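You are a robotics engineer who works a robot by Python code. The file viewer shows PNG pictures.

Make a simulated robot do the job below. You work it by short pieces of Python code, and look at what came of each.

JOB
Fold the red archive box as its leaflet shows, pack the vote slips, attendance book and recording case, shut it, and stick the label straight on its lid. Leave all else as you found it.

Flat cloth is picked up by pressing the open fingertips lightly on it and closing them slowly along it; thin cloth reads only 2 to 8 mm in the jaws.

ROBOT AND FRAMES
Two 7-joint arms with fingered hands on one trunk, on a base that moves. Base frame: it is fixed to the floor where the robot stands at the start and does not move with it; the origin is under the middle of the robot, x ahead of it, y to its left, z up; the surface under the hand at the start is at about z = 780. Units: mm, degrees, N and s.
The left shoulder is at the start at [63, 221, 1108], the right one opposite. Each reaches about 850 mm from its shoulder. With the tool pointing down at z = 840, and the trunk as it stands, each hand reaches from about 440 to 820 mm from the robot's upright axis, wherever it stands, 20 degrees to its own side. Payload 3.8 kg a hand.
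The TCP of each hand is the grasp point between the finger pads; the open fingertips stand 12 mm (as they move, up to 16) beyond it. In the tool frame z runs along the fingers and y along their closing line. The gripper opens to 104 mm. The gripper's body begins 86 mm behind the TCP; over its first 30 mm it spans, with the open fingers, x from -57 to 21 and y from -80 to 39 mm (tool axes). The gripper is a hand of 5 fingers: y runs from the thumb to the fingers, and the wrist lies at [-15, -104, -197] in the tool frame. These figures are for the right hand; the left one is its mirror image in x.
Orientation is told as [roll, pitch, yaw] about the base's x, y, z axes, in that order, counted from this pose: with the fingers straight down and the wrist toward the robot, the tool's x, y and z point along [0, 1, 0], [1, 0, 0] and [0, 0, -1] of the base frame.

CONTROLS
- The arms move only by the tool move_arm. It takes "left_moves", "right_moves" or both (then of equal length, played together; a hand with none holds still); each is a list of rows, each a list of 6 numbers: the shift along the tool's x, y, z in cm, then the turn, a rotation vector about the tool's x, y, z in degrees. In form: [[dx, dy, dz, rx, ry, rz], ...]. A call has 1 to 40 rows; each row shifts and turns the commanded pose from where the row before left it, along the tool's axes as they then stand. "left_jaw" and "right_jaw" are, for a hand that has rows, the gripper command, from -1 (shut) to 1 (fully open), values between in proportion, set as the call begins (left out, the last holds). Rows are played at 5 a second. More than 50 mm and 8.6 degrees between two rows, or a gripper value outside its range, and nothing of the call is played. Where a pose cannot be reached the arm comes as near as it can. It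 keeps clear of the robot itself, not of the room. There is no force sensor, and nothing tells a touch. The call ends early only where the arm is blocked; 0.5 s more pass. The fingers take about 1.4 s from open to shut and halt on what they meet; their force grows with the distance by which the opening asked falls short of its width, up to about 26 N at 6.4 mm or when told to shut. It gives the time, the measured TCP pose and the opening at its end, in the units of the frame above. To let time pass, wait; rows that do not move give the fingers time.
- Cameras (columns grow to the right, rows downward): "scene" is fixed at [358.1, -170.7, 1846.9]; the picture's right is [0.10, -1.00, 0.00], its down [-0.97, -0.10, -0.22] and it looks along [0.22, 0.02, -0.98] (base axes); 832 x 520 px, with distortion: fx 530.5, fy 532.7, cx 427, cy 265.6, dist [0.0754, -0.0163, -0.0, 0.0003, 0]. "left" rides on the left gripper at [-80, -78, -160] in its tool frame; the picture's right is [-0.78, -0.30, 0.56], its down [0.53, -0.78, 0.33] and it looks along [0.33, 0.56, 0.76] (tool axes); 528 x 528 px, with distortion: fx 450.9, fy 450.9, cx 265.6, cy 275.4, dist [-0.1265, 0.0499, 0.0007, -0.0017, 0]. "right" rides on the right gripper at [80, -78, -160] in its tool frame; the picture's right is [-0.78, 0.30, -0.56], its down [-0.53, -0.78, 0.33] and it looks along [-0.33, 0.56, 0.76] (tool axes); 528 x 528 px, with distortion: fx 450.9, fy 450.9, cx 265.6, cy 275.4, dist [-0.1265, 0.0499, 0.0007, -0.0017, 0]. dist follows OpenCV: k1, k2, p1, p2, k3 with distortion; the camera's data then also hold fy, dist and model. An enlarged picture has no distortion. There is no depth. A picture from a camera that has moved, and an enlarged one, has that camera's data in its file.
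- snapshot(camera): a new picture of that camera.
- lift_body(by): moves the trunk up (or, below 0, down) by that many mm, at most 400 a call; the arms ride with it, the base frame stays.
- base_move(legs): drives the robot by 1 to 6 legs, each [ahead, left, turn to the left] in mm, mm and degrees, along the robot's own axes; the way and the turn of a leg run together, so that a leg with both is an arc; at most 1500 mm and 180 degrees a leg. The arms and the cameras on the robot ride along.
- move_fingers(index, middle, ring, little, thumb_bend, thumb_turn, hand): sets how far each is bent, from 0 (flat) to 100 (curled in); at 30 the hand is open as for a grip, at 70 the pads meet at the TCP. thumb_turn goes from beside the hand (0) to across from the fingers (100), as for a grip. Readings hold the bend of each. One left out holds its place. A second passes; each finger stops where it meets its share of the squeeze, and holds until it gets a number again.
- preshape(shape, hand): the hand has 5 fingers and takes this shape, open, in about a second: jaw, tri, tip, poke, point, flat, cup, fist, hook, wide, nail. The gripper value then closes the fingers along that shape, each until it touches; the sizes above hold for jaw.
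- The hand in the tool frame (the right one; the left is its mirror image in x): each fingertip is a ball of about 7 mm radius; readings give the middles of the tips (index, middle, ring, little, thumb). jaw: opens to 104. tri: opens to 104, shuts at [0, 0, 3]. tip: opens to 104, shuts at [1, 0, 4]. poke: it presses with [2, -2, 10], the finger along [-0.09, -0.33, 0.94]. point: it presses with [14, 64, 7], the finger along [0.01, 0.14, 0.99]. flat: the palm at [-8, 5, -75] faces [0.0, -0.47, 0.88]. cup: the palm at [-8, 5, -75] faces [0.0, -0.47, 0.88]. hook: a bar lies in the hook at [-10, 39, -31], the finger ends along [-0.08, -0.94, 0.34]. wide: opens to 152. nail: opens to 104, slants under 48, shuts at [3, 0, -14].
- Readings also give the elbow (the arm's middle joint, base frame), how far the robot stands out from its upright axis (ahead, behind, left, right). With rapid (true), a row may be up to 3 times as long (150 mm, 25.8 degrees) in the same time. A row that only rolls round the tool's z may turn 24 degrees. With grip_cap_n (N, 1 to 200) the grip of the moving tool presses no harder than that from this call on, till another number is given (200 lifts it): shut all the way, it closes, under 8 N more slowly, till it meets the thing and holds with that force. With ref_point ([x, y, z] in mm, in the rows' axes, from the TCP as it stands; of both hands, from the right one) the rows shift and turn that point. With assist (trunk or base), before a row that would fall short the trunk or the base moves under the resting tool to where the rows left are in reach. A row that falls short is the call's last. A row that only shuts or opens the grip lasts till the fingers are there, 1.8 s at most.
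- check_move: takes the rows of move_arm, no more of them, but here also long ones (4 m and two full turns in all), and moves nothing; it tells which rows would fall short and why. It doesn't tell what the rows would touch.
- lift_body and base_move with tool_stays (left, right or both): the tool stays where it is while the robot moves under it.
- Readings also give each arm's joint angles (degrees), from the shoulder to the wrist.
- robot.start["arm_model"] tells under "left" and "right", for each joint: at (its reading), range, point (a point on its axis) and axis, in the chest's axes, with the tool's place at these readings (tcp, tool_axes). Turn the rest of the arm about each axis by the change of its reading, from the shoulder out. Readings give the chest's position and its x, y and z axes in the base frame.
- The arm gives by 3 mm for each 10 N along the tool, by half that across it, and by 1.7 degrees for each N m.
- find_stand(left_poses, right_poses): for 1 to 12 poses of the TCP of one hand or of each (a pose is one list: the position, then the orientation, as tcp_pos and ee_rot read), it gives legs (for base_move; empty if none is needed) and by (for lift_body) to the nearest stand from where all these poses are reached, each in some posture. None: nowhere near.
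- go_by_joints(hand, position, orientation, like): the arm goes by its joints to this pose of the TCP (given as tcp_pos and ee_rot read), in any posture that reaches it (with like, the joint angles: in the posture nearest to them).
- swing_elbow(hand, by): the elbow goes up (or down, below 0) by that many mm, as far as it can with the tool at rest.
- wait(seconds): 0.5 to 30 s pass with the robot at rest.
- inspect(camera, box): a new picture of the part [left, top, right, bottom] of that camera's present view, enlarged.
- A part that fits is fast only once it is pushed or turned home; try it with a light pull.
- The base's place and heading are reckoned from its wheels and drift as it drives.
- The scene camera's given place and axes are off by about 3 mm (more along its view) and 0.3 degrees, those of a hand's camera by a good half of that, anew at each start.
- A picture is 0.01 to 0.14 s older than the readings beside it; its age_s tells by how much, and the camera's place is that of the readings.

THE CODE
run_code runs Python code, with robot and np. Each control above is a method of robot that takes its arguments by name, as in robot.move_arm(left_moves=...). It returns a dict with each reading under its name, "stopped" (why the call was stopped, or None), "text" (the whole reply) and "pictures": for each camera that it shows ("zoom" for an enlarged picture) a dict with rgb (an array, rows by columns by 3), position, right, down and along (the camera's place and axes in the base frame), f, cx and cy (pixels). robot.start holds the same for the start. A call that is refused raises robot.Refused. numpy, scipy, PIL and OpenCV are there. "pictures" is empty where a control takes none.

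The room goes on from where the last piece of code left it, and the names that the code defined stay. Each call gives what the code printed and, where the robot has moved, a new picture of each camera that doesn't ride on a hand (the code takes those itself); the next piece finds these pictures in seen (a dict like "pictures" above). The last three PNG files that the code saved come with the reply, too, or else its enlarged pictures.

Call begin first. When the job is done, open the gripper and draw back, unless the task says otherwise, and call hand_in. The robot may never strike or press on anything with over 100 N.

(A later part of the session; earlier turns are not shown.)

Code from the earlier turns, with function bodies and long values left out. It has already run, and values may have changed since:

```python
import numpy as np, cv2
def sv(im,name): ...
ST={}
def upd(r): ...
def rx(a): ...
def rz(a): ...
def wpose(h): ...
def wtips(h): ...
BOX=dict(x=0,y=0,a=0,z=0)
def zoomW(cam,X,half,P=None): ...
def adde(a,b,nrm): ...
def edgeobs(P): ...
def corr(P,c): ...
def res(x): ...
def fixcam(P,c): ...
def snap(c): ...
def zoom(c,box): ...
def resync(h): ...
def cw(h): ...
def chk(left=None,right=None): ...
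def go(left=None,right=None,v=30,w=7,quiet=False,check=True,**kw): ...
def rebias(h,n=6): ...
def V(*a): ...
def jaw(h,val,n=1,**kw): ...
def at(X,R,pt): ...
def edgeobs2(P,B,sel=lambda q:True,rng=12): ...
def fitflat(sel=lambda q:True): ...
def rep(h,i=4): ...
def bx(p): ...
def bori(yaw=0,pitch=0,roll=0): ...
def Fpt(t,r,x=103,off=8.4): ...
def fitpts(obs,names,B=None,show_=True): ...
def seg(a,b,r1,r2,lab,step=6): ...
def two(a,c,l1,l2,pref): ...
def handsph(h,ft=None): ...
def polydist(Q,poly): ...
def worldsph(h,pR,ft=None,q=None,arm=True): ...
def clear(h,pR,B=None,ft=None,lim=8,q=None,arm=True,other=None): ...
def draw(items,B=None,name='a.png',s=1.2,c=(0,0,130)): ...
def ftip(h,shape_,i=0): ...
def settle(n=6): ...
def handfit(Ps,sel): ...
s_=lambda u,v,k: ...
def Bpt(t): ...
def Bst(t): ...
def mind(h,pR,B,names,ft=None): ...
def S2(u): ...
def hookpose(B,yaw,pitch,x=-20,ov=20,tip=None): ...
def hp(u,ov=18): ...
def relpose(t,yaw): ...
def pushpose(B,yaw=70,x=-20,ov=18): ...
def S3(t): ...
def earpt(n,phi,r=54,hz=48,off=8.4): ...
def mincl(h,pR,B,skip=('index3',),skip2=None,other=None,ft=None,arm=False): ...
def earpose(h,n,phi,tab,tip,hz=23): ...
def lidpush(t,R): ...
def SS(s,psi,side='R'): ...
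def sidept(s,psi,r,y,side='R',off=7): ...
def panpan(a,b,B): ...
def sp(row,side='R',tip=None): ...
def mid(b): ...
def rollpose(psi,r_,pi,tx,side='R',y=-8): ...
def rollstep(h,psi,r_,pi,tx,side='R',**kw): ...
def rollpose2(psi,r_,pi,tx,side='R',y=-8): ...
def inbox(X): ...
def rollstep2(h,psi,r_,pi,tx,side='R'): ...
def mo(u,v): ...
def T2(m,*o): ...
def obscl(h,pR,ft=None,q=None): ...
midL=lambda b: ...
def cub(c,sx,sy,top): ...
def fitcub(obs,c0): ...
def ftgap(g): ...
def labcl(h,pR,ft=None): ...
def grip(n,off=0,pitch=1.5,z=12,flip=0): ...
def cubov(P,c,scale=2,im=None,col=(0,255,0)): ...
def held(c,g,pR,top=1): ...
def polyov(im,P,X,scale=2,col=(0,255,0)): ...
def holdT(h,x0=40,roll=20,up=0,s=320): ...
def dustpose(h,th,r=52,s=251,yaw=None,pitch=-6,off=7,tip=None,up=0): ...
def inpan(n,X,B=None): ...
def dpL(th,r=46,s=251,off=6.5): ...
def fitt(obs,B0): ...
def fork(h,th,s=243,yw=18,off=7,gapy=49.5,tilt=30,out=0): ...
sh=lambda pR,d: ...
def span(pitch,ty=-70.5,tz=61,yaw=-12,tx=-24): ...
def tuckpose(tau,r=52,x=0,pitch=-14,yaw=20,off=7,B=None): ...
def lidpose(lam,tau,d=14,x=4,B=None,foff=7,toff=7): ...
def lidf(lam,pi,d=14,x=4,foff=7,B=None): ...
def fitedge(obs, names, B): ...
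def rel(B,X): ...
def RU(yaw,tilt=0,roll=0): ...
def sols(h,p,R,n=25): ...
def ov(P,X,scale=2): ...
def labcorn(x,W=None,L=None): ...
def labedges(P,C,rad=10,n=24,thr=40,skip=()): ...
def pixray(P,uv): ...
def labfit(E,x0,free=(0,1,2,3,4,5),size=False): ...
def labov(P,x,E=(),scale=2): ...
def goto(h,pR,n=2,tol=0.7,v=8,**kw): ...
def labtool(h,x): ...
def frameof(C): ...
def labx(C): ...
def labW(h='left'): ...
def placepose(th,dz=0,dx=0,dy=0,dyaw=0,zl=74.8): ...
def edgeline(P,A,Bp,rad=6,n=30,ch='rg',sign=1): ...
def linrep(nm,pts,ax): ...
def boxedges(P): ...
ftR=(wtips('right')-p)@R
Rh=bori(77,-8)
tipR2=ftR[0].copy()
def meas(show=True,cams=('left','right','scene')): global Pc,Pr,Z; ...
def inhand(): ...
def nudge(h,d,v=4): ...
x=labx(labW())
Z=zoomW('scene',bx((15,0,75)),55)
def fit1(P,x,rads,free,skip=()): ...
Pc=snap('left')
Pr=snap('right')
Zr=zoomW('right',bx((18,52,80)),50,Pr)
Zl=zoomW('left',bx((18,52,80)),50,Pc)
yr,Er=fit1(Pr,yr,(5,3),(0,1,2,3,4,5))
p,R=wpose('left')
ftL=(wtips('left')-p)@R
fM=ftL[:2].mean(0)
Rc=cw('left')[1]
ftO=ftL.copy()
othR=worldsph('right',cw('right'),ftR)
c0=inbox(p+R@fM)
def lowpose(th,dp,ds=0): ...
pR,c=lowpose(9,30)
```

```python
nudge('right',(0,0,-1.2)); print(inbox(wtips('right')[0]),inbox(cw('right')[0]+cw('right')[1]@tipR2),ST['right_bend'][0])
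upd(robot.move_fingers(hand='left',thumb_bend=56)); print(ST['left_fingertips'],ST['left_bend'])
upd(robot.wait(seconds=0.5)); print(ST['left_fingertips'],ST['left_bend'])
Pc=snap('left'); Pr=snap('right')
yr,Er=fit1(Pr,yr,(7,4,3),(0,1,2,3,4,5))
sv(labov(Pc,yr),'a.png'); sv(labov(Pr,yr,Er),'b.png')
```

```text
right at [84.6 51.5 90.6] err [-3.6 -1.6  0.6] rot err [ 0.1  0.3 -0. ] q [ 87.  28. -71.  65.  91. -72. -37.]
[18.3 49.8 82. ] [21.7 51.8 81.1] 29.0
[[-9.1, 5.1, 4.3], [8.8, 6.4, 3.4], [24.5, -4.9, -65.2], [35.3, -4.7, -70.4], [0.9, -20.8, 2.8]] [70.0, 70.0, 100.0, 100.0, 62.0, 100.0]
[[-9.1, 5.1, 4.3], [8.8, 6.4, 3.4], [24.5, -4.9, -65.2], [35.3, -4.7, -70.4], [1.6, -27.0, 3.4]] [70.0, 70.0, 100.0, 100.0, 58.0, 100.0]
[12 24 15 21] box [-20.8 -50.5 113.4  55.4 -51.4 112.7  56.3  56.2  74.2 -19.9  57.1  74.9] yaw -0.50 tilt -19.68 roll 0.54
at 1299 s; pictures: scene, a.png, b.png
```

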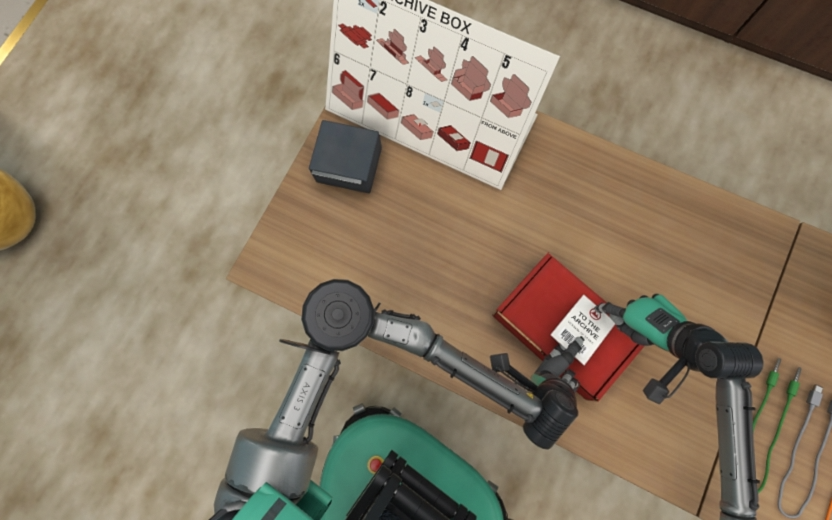

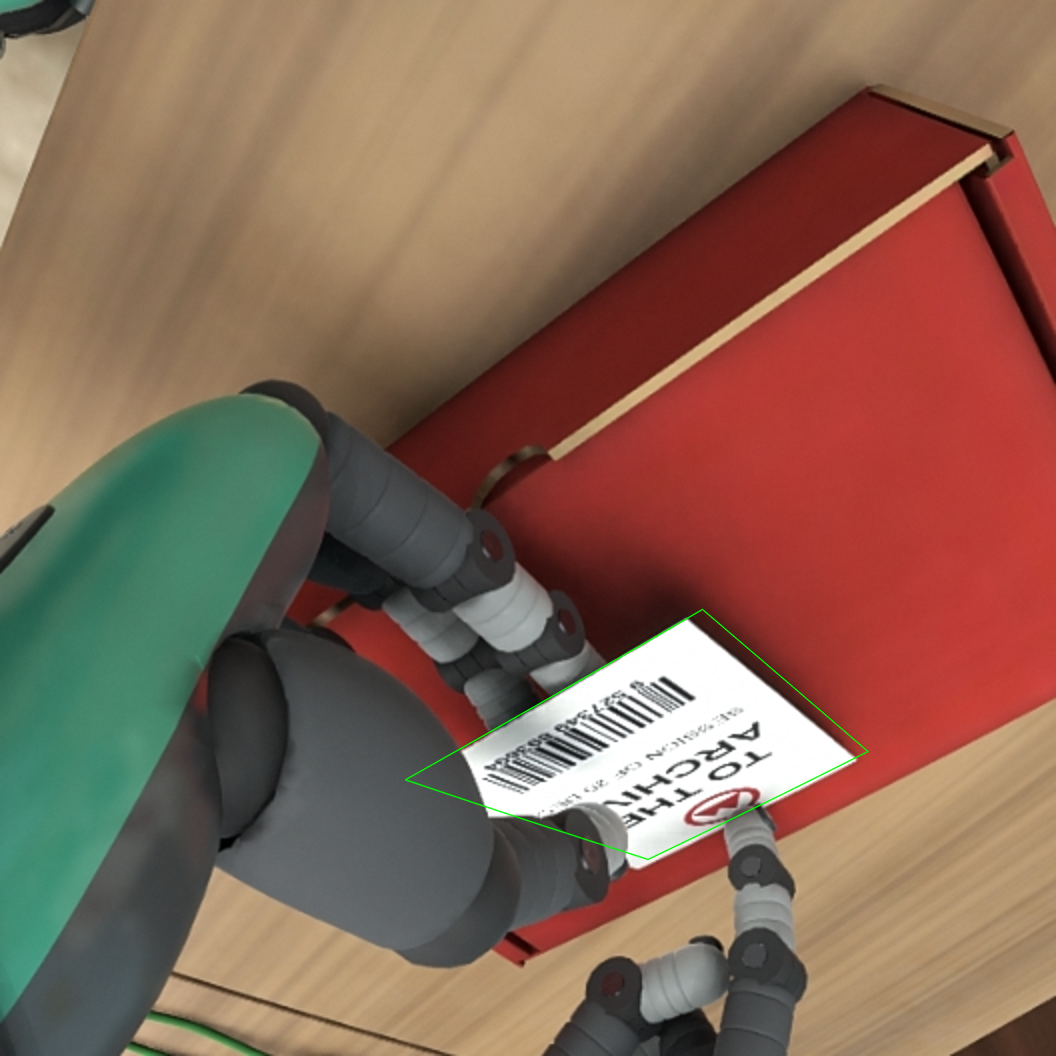

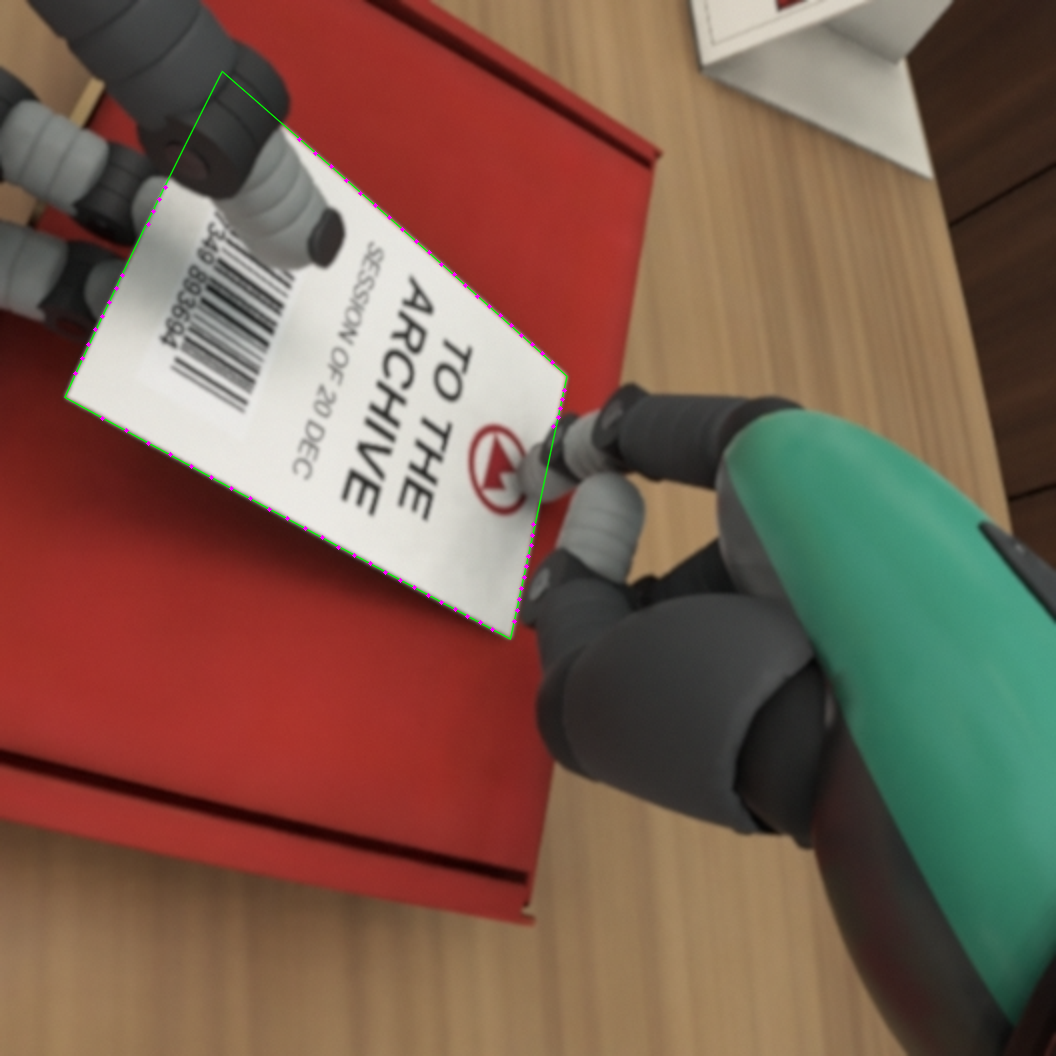

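```python
offL=cw('left')[0]-wpose('left')[0]; print(offL)
cr=cw('right')
def lp(th,dp,ds=0): 
    pR=lowpose(th,dp,ds)[0]; return (pR[0]+offL,pR[1])
go(left=[lp(17,5),lp(15,10),lp(12,17)],right=[(cr[0]+V(0,0,-.3),cr[1]),(cr[0]+V(0,0,-.7),cr[1]),(cr[0]+V(0,0,-1.2),cr[1])],v=4,w=2)
print(inbox(wtips('left')[:2]).ravel(),inbox(wtips('right')[0]))
Pc=snap('left'); Pr=snap('right')
def tilted(y,th):
    C=labcorn(y); far=C[2:].mean(0); z=y.copy(); z[4]=-th; z[:3]+=far-labcorn(z)[2:].mean(0); return z
yr,Er=fit1(Pr,tilted(yr,12.5),(9,4,3),(0,1,2,3,4,5))
sv(labov(Pc,yr),'a.png'); sv(labov(Pr,yr,Er),'b.png')
```

```text
[0.2 0.6 0.7]
left at [ 12.3 -37.3  97.2] err [ 2.3 -0.7 -0.8] rot err [ 0.3  0.  -0.1] q [ 102.   18.  -95.   94.   80.  -82. -109.]
right at [86.3 50.8 90.4] err [-2.  -2.3  1.6] rot err [ 0.2  0.3 -0.1] q [ 87.  28. -71.  65.  91. -72. -37.]
[ 12.1 -47.4  90.6  30.  -48.7  90.1] [18.4 49.6 83. ]
[18 24 14 18] box [-19.8 -54.   99.8  56.4 -54.7  98.8  57.1  56.8  73.7 -19.1  57.5  74.7] yaw -0.33 tilt -12.67 roll 0.78
at 1301 s; pictures: scene, a.png, b.png
```

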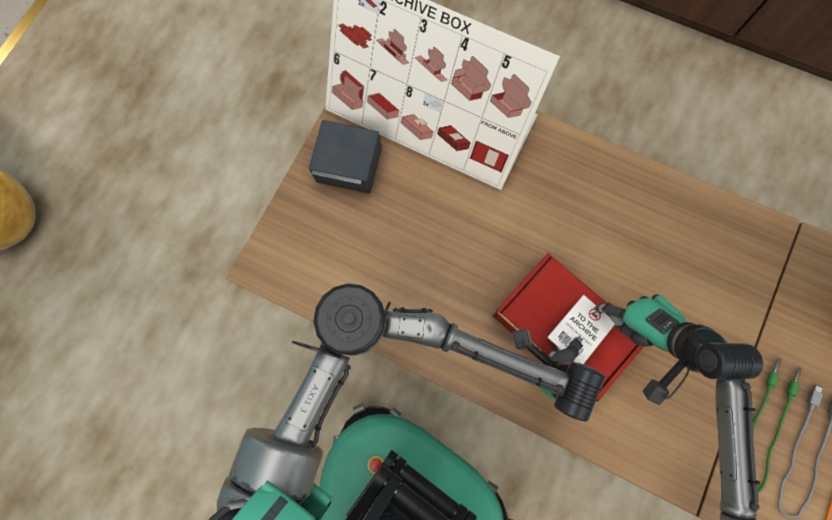

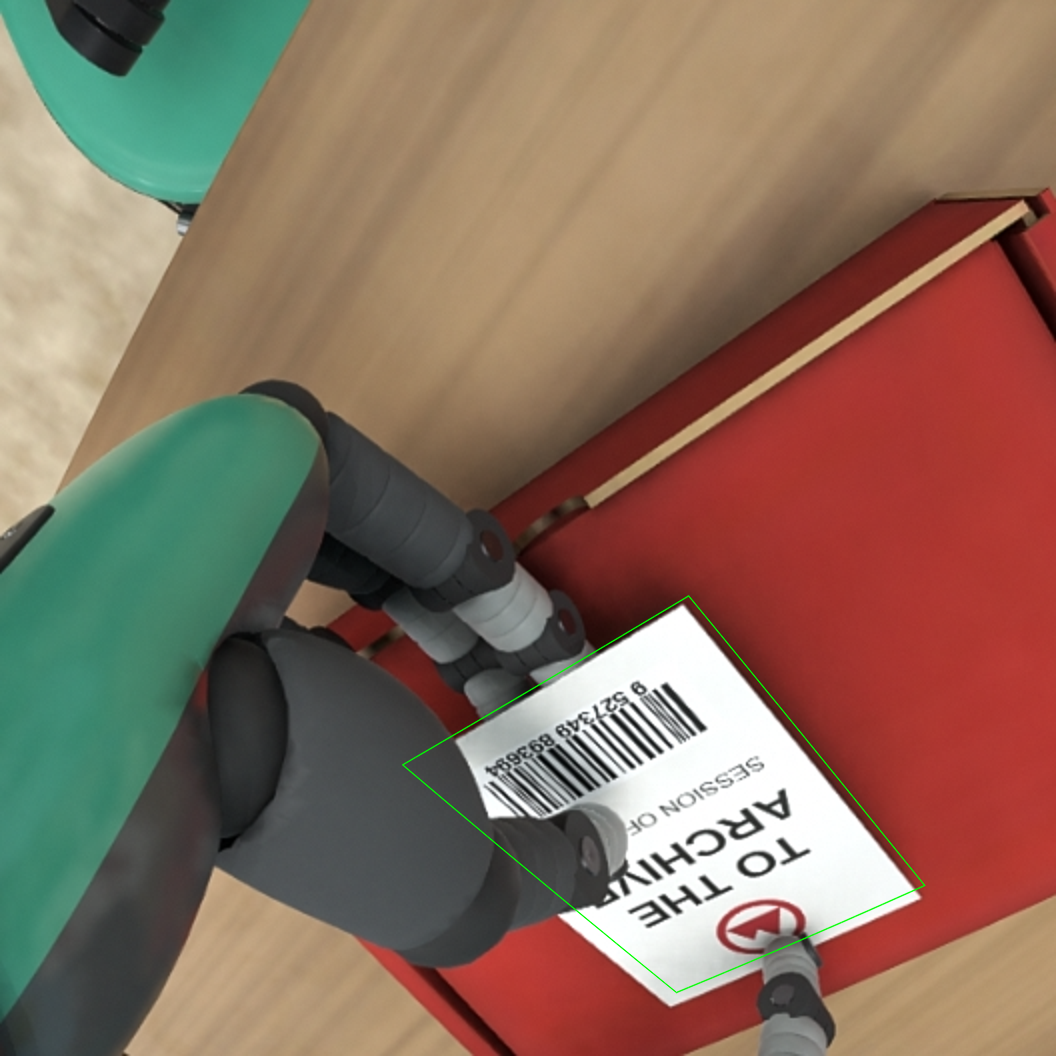

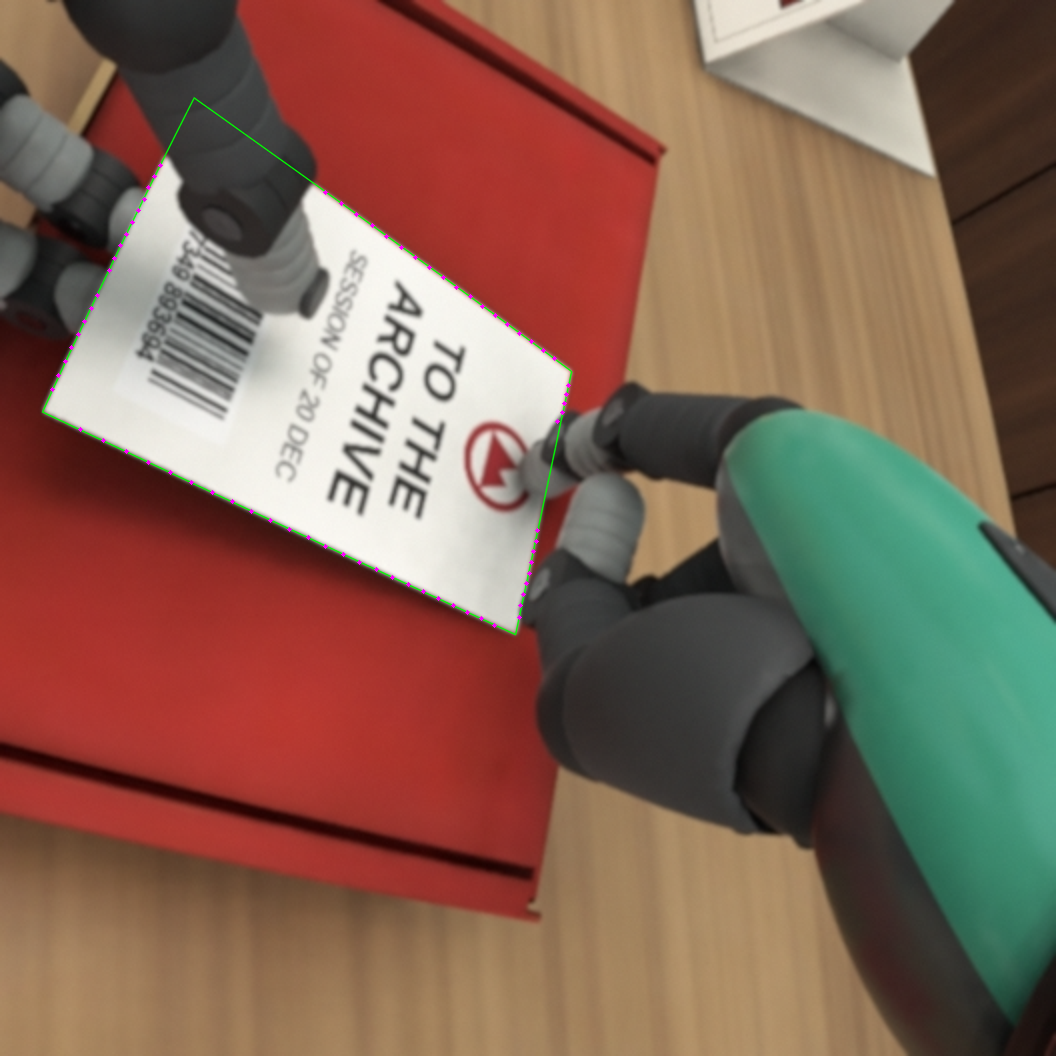

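```python
cr=cw('right')
go(left=[lp(10,22),lp(8,25),lp(7.6,25,4)],right=[(cr[0]+V(0,0,-.4),cr[1]),(cr[0]+V(0,0,-.8),cr[1]),(cr[0]+V(0,0,-.9),cr[1])],v=3,w=2)
print(inbox(wtips('left')[:2]).ravel(),inbox(wtips('right')[0]))
Pc=snap('left'); Pr=snap('right')
yr,Er=fit1(Pr,tilted(yr,8.3),(9,4,3),(0,1,2,3,4,5))
sv(labov(Pc,yr),'a.png'); sv(labov(Pr,yr,Er),'b.png')
```

```text
left at [ 11.1 -43.7  89.3] err [ 1.7 -1.7 -1.2] rot err [ 0.2 -0.3 -0.2] q [ 102.   16.  -94.   88.   88.  -85. -114.]
right at [86.7 51.5 89.2] err [-1.5 -1.7  1.3] rot err [0.1 0.3 0.1] q [ 87.  28. -71.  66.  91. -72. -37.]
[ 11.7 -54.8  82.8  30.3 -55.   83.3] [18.8 50.  81.7]
[15 24 14 18] box [-19.7 -55.7  91.5  56.4 -56.3  90.2  57.1  56.7  73.4 -19.   57.4  74.6] yaw -0.35 tilt -8.47 roll 0.96
at 1303 s; pictures: scene, a.png, b.png
```

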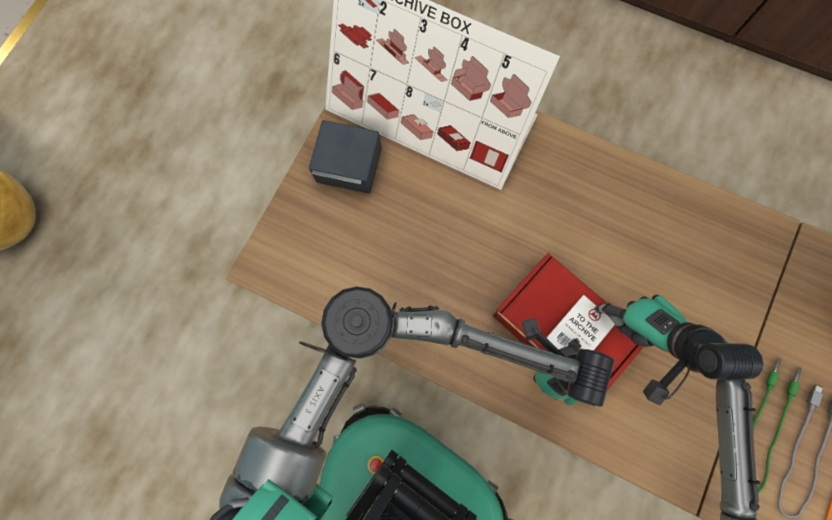

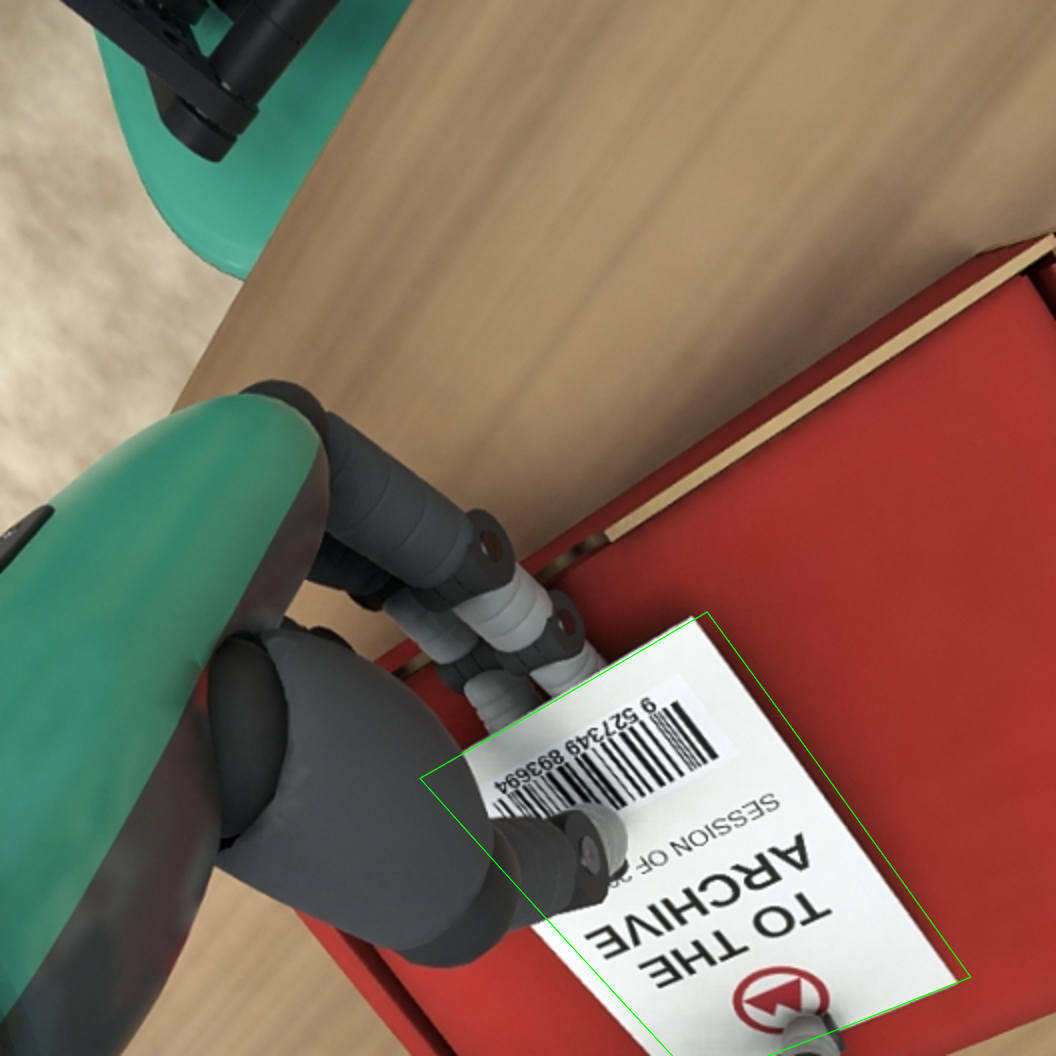

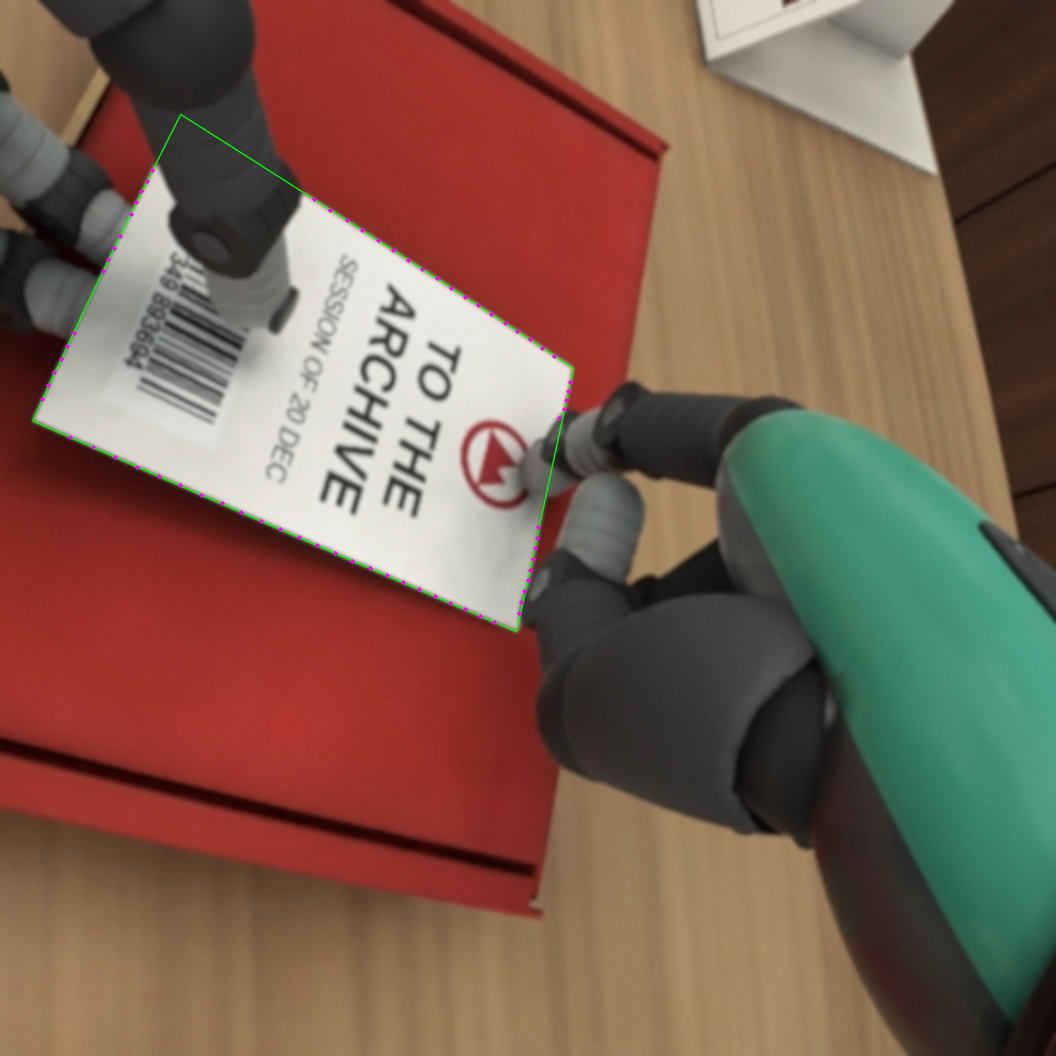

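```python
cl=cw('left'); cr=cw('right'); ey=rz(BOX['a'])@V(0,1,0)
go(left=[(cl[0]-ey*5,cl[1]),(cl[0]-ey*13+V(0,0,1),cl[1])],right=[(cr[0]+V(0,0,-.3),cr[1]),(cr[0]+V(0,0,-.8),cr[1])],v=1.5,w=2)
print(inbox(wtips('left')[:2]).ravel(),inbox(wtips('right')[0]))
Pc=snap('left'); Pr=snap('right')
yr,Er=fit1(Pr,tilted(yr,-1),(9,4,3),(0,1,2,3,4,5))
sv(labov(Pc,yr),'a.png'); sv(labov(Pr,yr,Er),'b.png')
```

```text
left at [  9.6 -56.3  90.2] err [ 1.8 -1.3 -1.3] rot err [ 0.2 -0.3 -0.3] q [ 102.   17.  -94.   91.   88.  -85. -112.]
right at [86.8 51.6 90.1] err [-1.5 -1.5  3. ] rot err [0.1 0.3 0.1] q [ 87.  28. -71.  66.  91. -72. -37.]
[ 13.  -66.9  83.7  30.4 -67.6  84.2] [18.8 50.2 82.6]
[13 24 13 22] box [-19.4 -58.4  70.6  56.8 -59.2  69.6  58.1  55.   73.8 -18.1  55.8  74.9] yaw -0.64 tilt 2.14 roll 0.82
at 1306 s; pictures: scene, a.png, b.png
```

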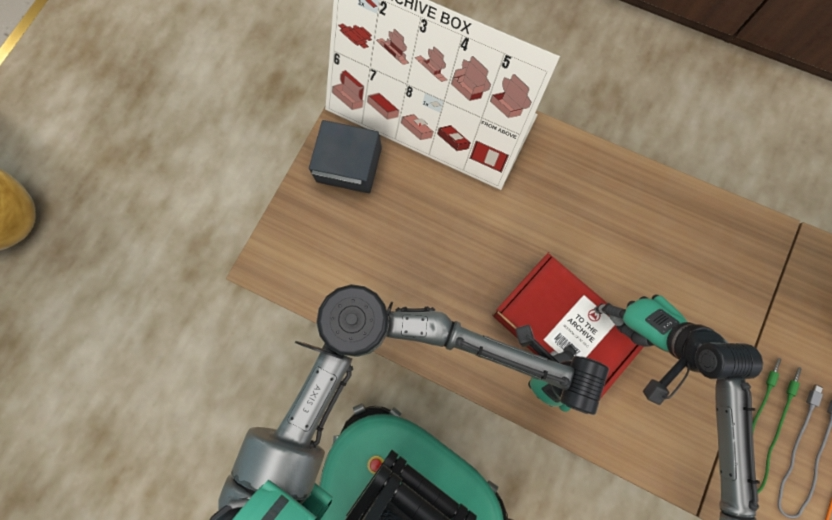

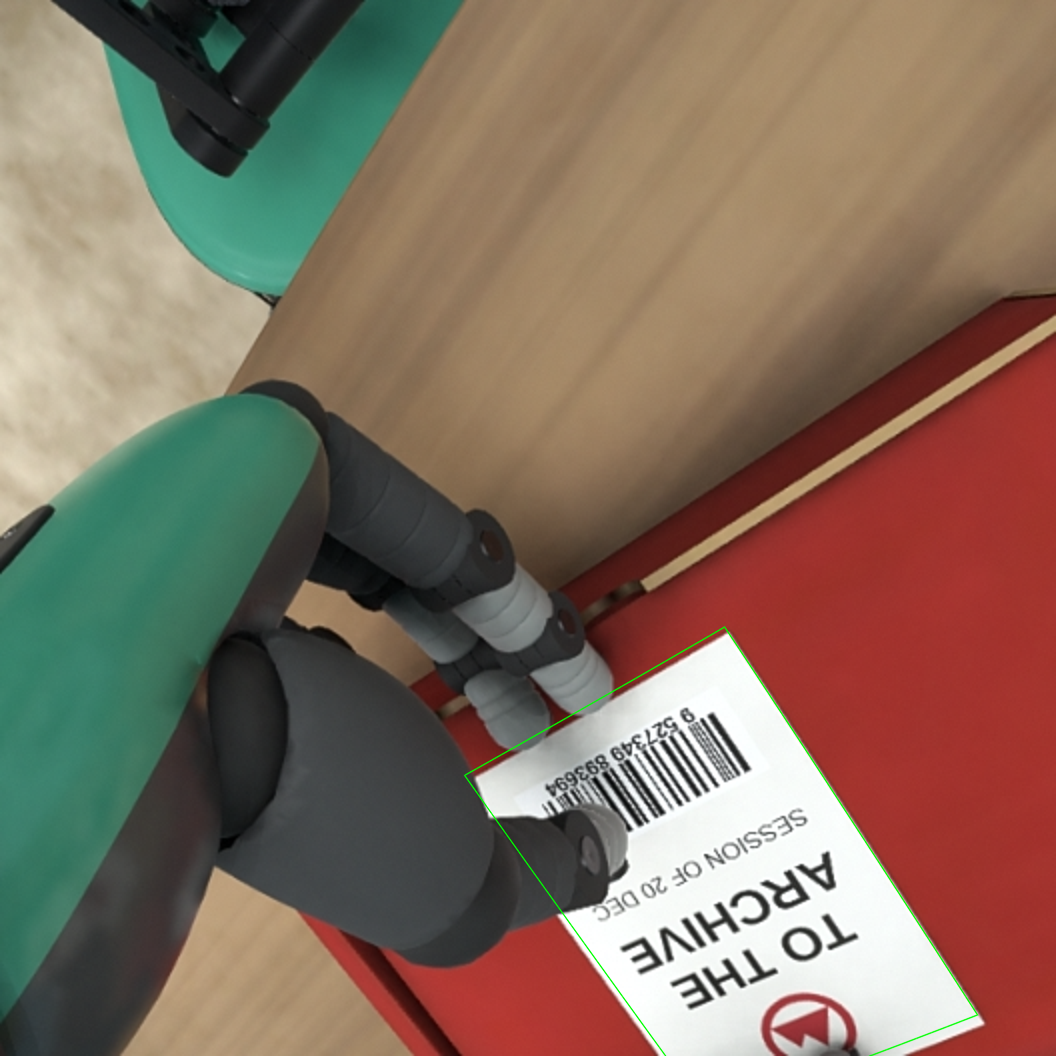

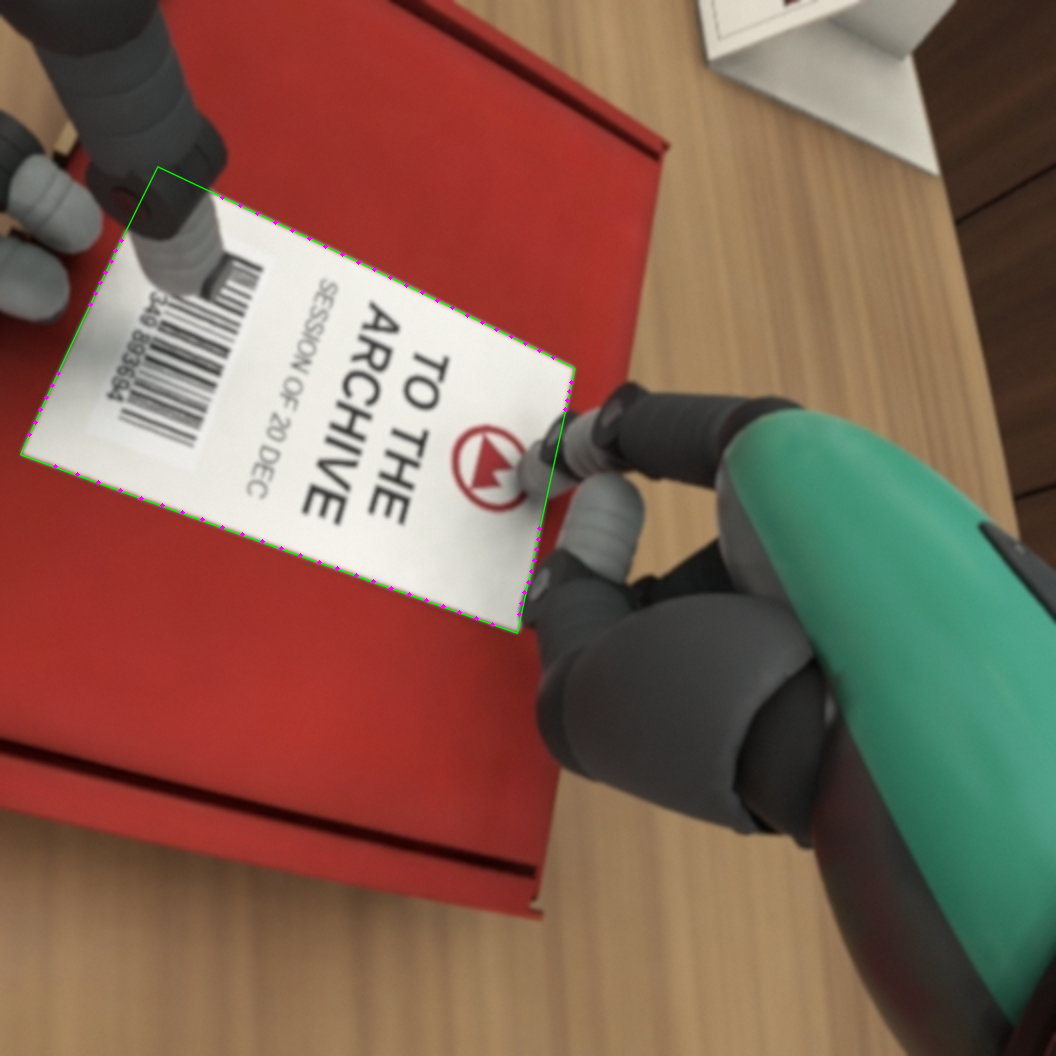

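```python
cl=cw('left')
go(left=[(cl[0]-ey*15+V(0,0,15),cl[1]),(cl[0]-ey*25+V(-30,0,60),cl[1]),(V(-250,-40,190),RU(0,45))],v=25,w=5)
cr=cw('right'); go(right=[(cr[0]+V(0,0,6),cr[1]),(cr[0]+V(0,0,30),cr[1])],v=5)
Z=zoomW('scene',bx((10,0,75)),62); Pr=snap('right')
y0=yr.copy(); y0[5]=0; y0[2]=73.3; y0[4]=1.8
ys,Es=fit1(Z,y0,(12,5),(0,1,3)); boxedges(Z)
yr,Er=fit1(Pr,yr,(7,4,3),(0,1,2,3,4,5))
sv(Z['rgb'],'a.png'); sv(labov(Pr,yr,Er),'b.png')
```

```text
left at [-247.8  -42.   187.9] err [ 2.2 -2.  -2.1] rot err [ 0.2 -0.3 -0.2] q [ 108.   59.  -87.  108.   90.  -92. -131.]
right at [ 85.4  50.4 117.5] err [-2.9 -2.7  0.4] rot err [ 0.1 -0.   0. ] q [ 89.  28. -70.  66.  91. -75. -36.]
[24 24 23 24] box [-19.8 -56.7  71.5  56.4 -57.6  71.5  57.7  56.6  75.1 -18.5  57.5  75.1] yaw -0.66 tilt 1.80 roll 0.00
back1 few
Lout1 few
Rout1 n 24 at0 120.88 yaw -0.04 res 0.03
Ftop1 n 29 at0 -74.30 yaw 0.07 res 0.03
back-1 n 17 at0 75.78 yaw 0.39 res 0.21
Lout-1 n 23 at0 -120.78 yaw -0.04 res 0.04
Rout-1 few
Ftop-1 n 29 at0 -77.46 yaw -0.03 res 0.03
[24 24 24 24] box [-19.3 -58.6  71.5  56.9 -59.1  70.7  57.8  55.1  74.7 -18.4  55.6  75.5] yaw -0.45 tilt 2.03 roll 0.63
at 1311 s; pictures: scene, a.png, b.png
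```

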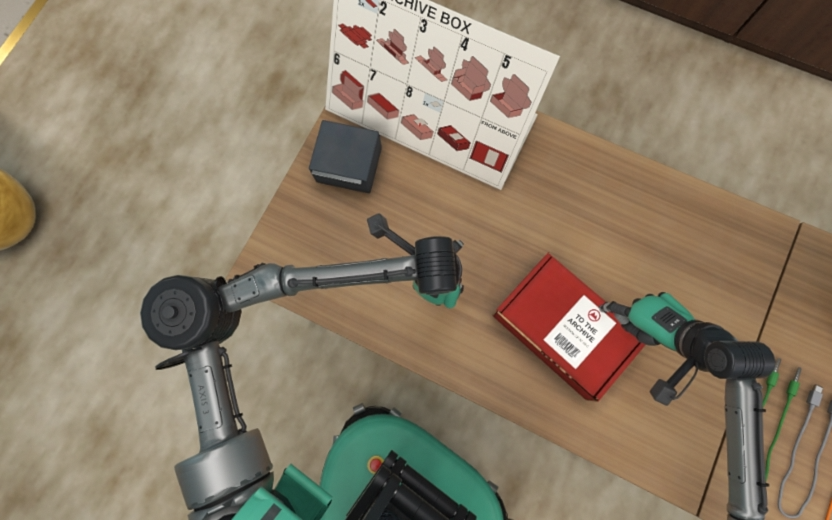

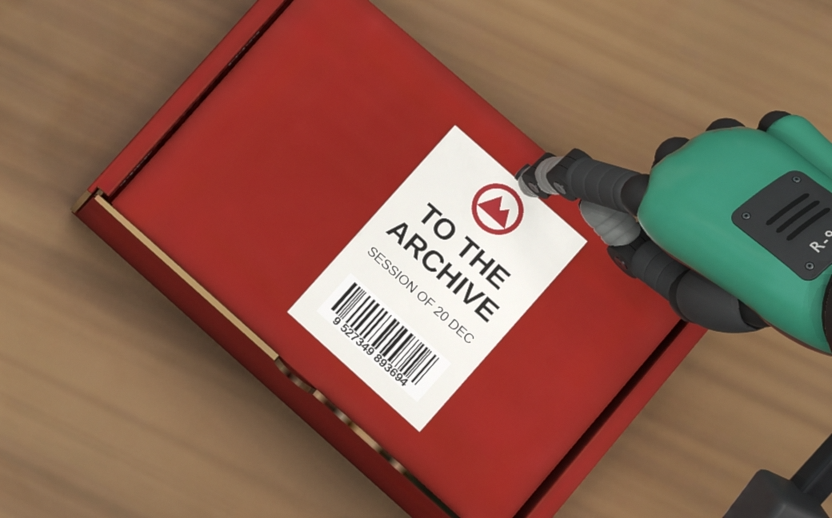

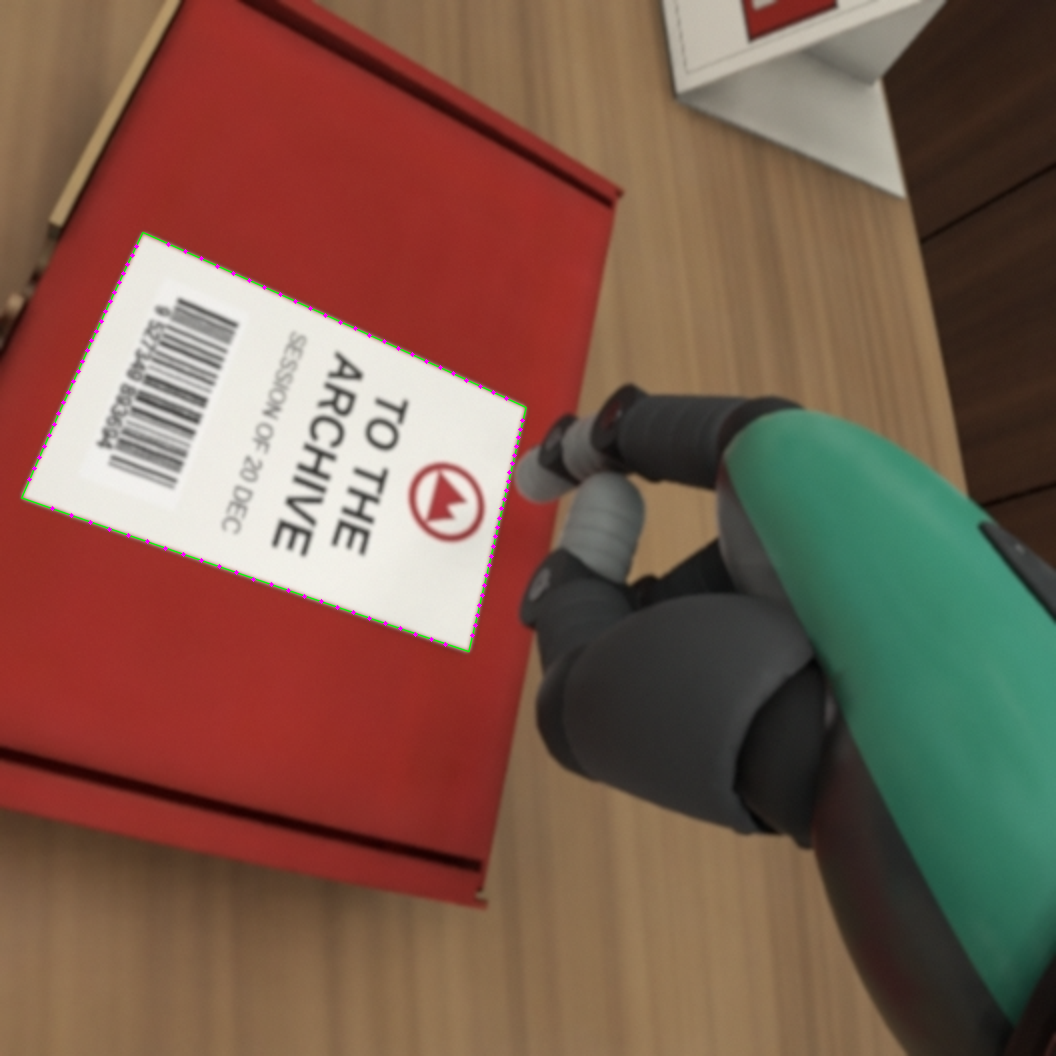

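```python
def pp(x,y,dz): return at(bx((x+2.5,y+1.5,73.3+0.031*y+7.3+dz)),Rh,tipR2)
pts=[(19,0),(19,-42),(-7,-44),(45,-44),(45,0),(45,44),(19,30),(-7,44),(-7,0)]
for x_,y_ in pts:
    print(clear('right',pp(x_,y_,-3),BOX,ftR,lim=12))
    go(right=[pp(x_,y_,12)],v=20,quiet=True)
    go(right=[pp(x_,y_,2),pp(x_,y_,-3.2)],v=4,quiet=True)
    upd(robot.wait(seconds=0.8))
    print((x_,y_),inbox(wtips('right')[0]),'give',round((wpose('right')[0]-cw('right')[0])[2],1),ST['right_bend'][0])
    go(right=[pp(x_,y_,12)],v=8,quiet=True)
go(right=[pp(19,45,35)],v=20)
Z=zoomW('scene',bx((10,0,75)),62); Pr=snap('right')
ys,Es=fit1(Z,ys,(12,5),(0,1,3)); boxedges(Z)
yr,Er=fit1(Pr,yr,(7,4,3),(0,1,2,3,4,5))
sv(Z['rgb'],'a.png'); sv(labov(Pr,yr,Er),'b.png')
```

```text
lid/index3:-3 lid/index2:12  q[84, 36, -72, 81, 89, -70, -29]
(19, 0) [20.3  0.2 80.1] give 2.0 29.0
lid/index3:-4 lid/index2:11  q[83, 41, -73, 94, 87, -69, -22]
(19, -42) [ 20.1 -41.2  77.9] give 1.0 29.0
lid/index3:-4 lid/index2:11  q[83, 37, -73, 92, 85, -69, -19]
(-7, -44) [ -5.3 -44.   78.5] give 1.9 29.0
lid/index3:-4 lid/index2:11  q[82, 45, -72, 96, 89, -69, -24]
(45, -44) [ 44.6 -43.2  77.5] give 0.6 29.0
lid/index3:-3 lid/index2:12  q[83, 39, -70, 83, 90, -71, -31]
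(45, 0) [45.6  0.6 78.7] give -0.1 29.0
lid/index3:-3  q[85, 32, -70, 68, 92, -73, -38]
(45, 44) [46.5 44.1 79.7] give 0.3 29.0
lid/index3:-3  q[85, 31, -71, 72, 90, -71, -34]
(19, 30) [18.2 30.3 80.8] give 1.4 29.0
lid/index3:-3  q[86, 25, -71, 64, 89, -72, -35]
(-7, 44) [-7.3 45.4 81.5] give 0.8 29.0
lid/index3:-3 lid/index2:12  q[85, 32, -73, 80, 88, -70, -27]
right at [53.5  4.3 98.9] err [-2.6 -2.1 -2.6] rot err [ 0.2 -0.1  0. ] q [ 86.  32. -72.  80.  88. -71. -26.]
(-7, 0) [-7.7  1.2 79.9] give 1.6 29.0
right at [ 83.6  47.  123.7] err [-3.8 -0.9 -2.2] rot err [-0.3 -0.1  0.1] q [ 89.  28. -70.  67.  92. -75. -35.]
[24 24 21 24] box [-19.8 -56.7  71.5  56.4 -57.6  71.5  57.7  56.6  75.1 -18.5  57.5  75.1] yaw -0.66 tilt 1.80 roll 0.00
back1 few
Lout1 few
Rout1 n 23 at0 120.87 yaw -0.03 res 0.03
Ftop1 n 29 at0 -74.31 yaw 0.08 res 0.03
back-1 n 15 at0 75.56 yaw 0.06 res 0.03
Lout-1 n 23 at0 -120.79 yaw -0.05 res 0.04
Rout-1 few
Ftop-1 n 29 at0 -77.48 yaw -0.03 res 0.03
[24 24 24 24] box [-20.3 -57.2  72.5  55.9 -57.7  71.6  56.7  56.5  75.5 -19.5  57.   76.3] yaw -0.40 tilt 1.92 roll 0.66
at 1347 s; pictures: scene, a.png, b.png
```

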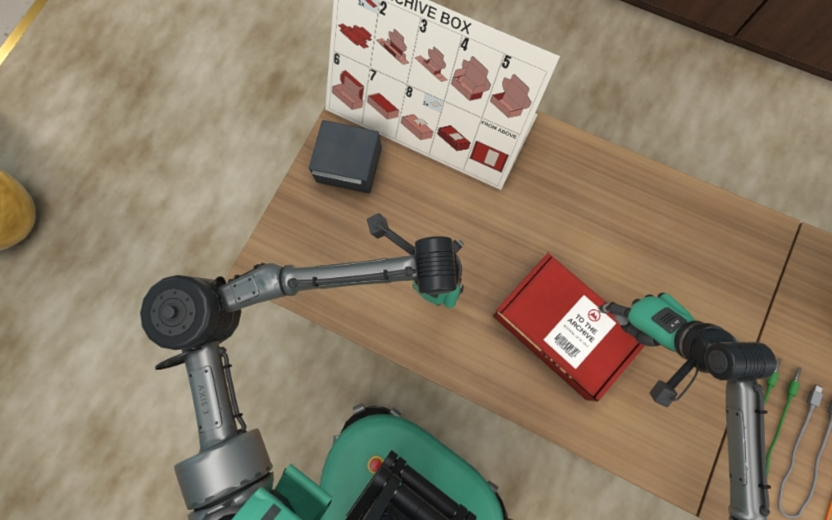

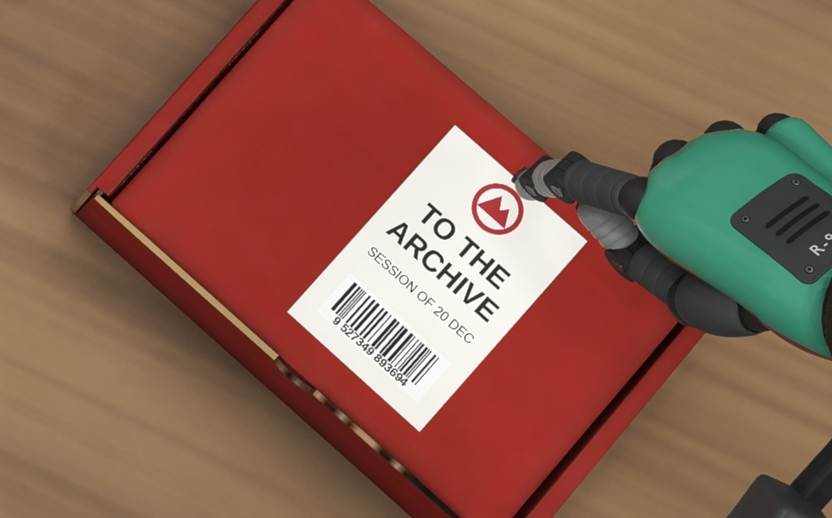

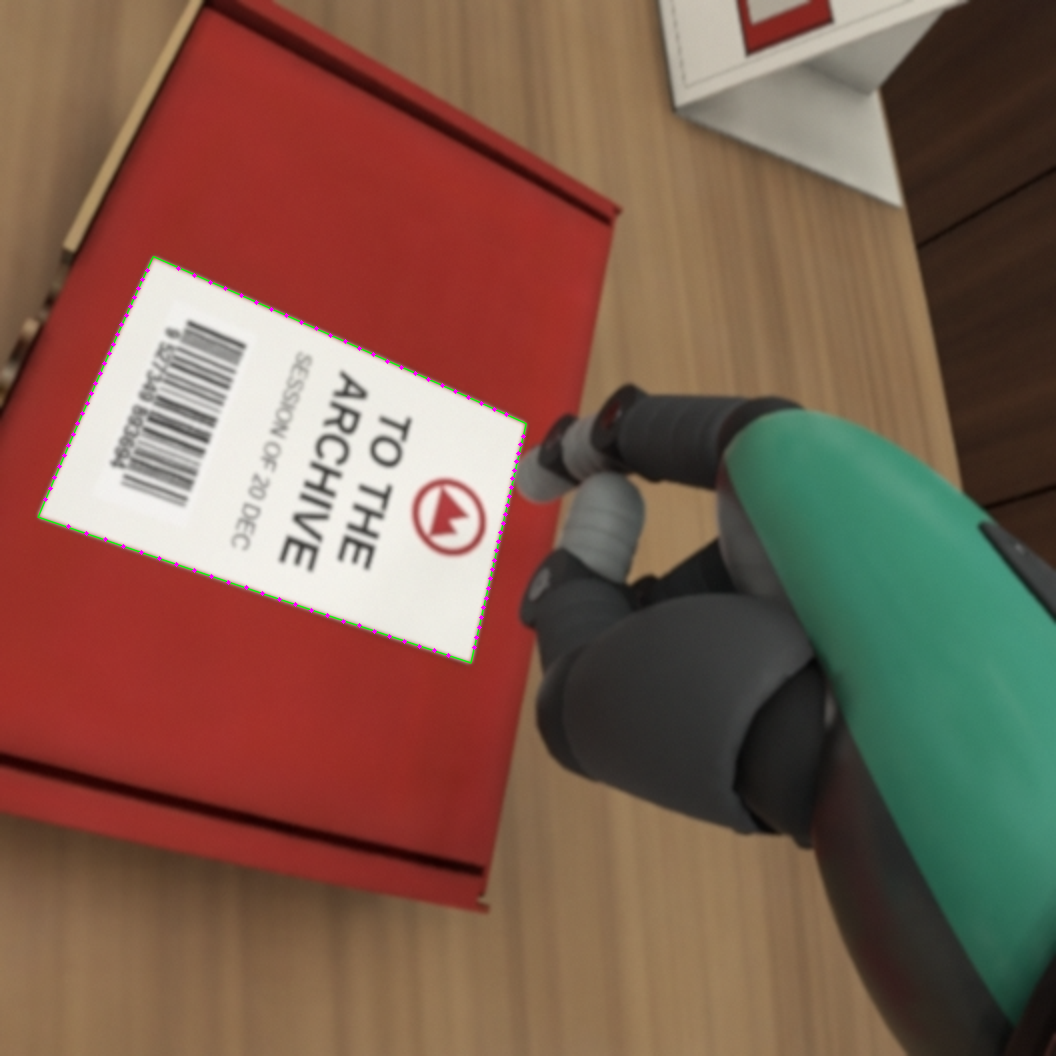

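```python
for x_,y_ in [(19,0),(19,-35),(19,35)]:
    go(right=[pp(x_,y_,12)],v=20,quiet=True)
    go(right=[pp(x_,y_,2),pp(x_,y_,-5)],v=4,quiet=True)
    upd(robot.wait(seconds=1.5))
    print((x_,y_),inbox(wtips('right')[0]),'give',round((wpose('right')[0]-cw('right')[0])[2],1),ST['right_bend'][0])
    go(right=[pp(x_,y_,12)],v=8,quiet=True)
go(right=[pp(19,-30,12)],v=20,quiet=True)
go(right=[pp(19,-30,2),pp(19,-30,-1.2)],v=3,quiet=True); print(inbox(wtips('right')[0]),(wpose('right')[0]-cw('right')[0]))
go(right=[pp(25,-30,-1.2)],v=2,quiet=True); print(inbox(wtips('right')[0]),(wpose('right')[0]-cw('right')[0]))
go(right=[pp(25,-30,12),pp(19,45,35)],v=12)
Z=zoomW('scene',bx((10,0,75)),62)
ys,Es=fit1(Z,ys,(20,12,5),(0,1,3)); boxedges(Z)
sv(Z['rgb'],'a.png')
```

```text
(19, 0) [19.4  1.3 78.9] give 2.3 29.0
(19, -35) [ 19.2 -34.2  77.5] give 1.2 29.0
(19, 35) [19.3 37.9 79.4] give 1.9 29.0
[ 18.3 -28.8  78.2] [-2.9 -0.6 -0.2]
[ 26.1 -29.3  79.8] [-1.  -1.3 -0.4]
right at [ 83.5  46.9 125.3] err [-3.9 -1.  -0.6] rot err [-0.2 -0.2 -0. ] q [ 89.  28. -70.  67.  92. -76. -35.]
[24 24 21 24] box [-19.9 -56.7  71.5  56.3 -57.6  71.5  57.6  56.6  75.1 -18.6  57.5  75.1] yaw -0.66 tilt 1.80 roll 0.00
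back1 few
Lout1 few
Rout1 n 23 at0 120.85 yaw -0.03 res 0.03
Ftop1 n 29 at0 -74.33 yaw 0.07 res 0.03
back-1 n 16 at0 75.66 yaw 0.21 res 0.11
Lout-1 n 23 at0 -120.82 yaw -0.04 res 0.03
Rout-1 few
Ftop-1 n 29 at0 -77.48 yaw -0.03 res 0.03
at 1367 s; pictures: scene, a.png
```

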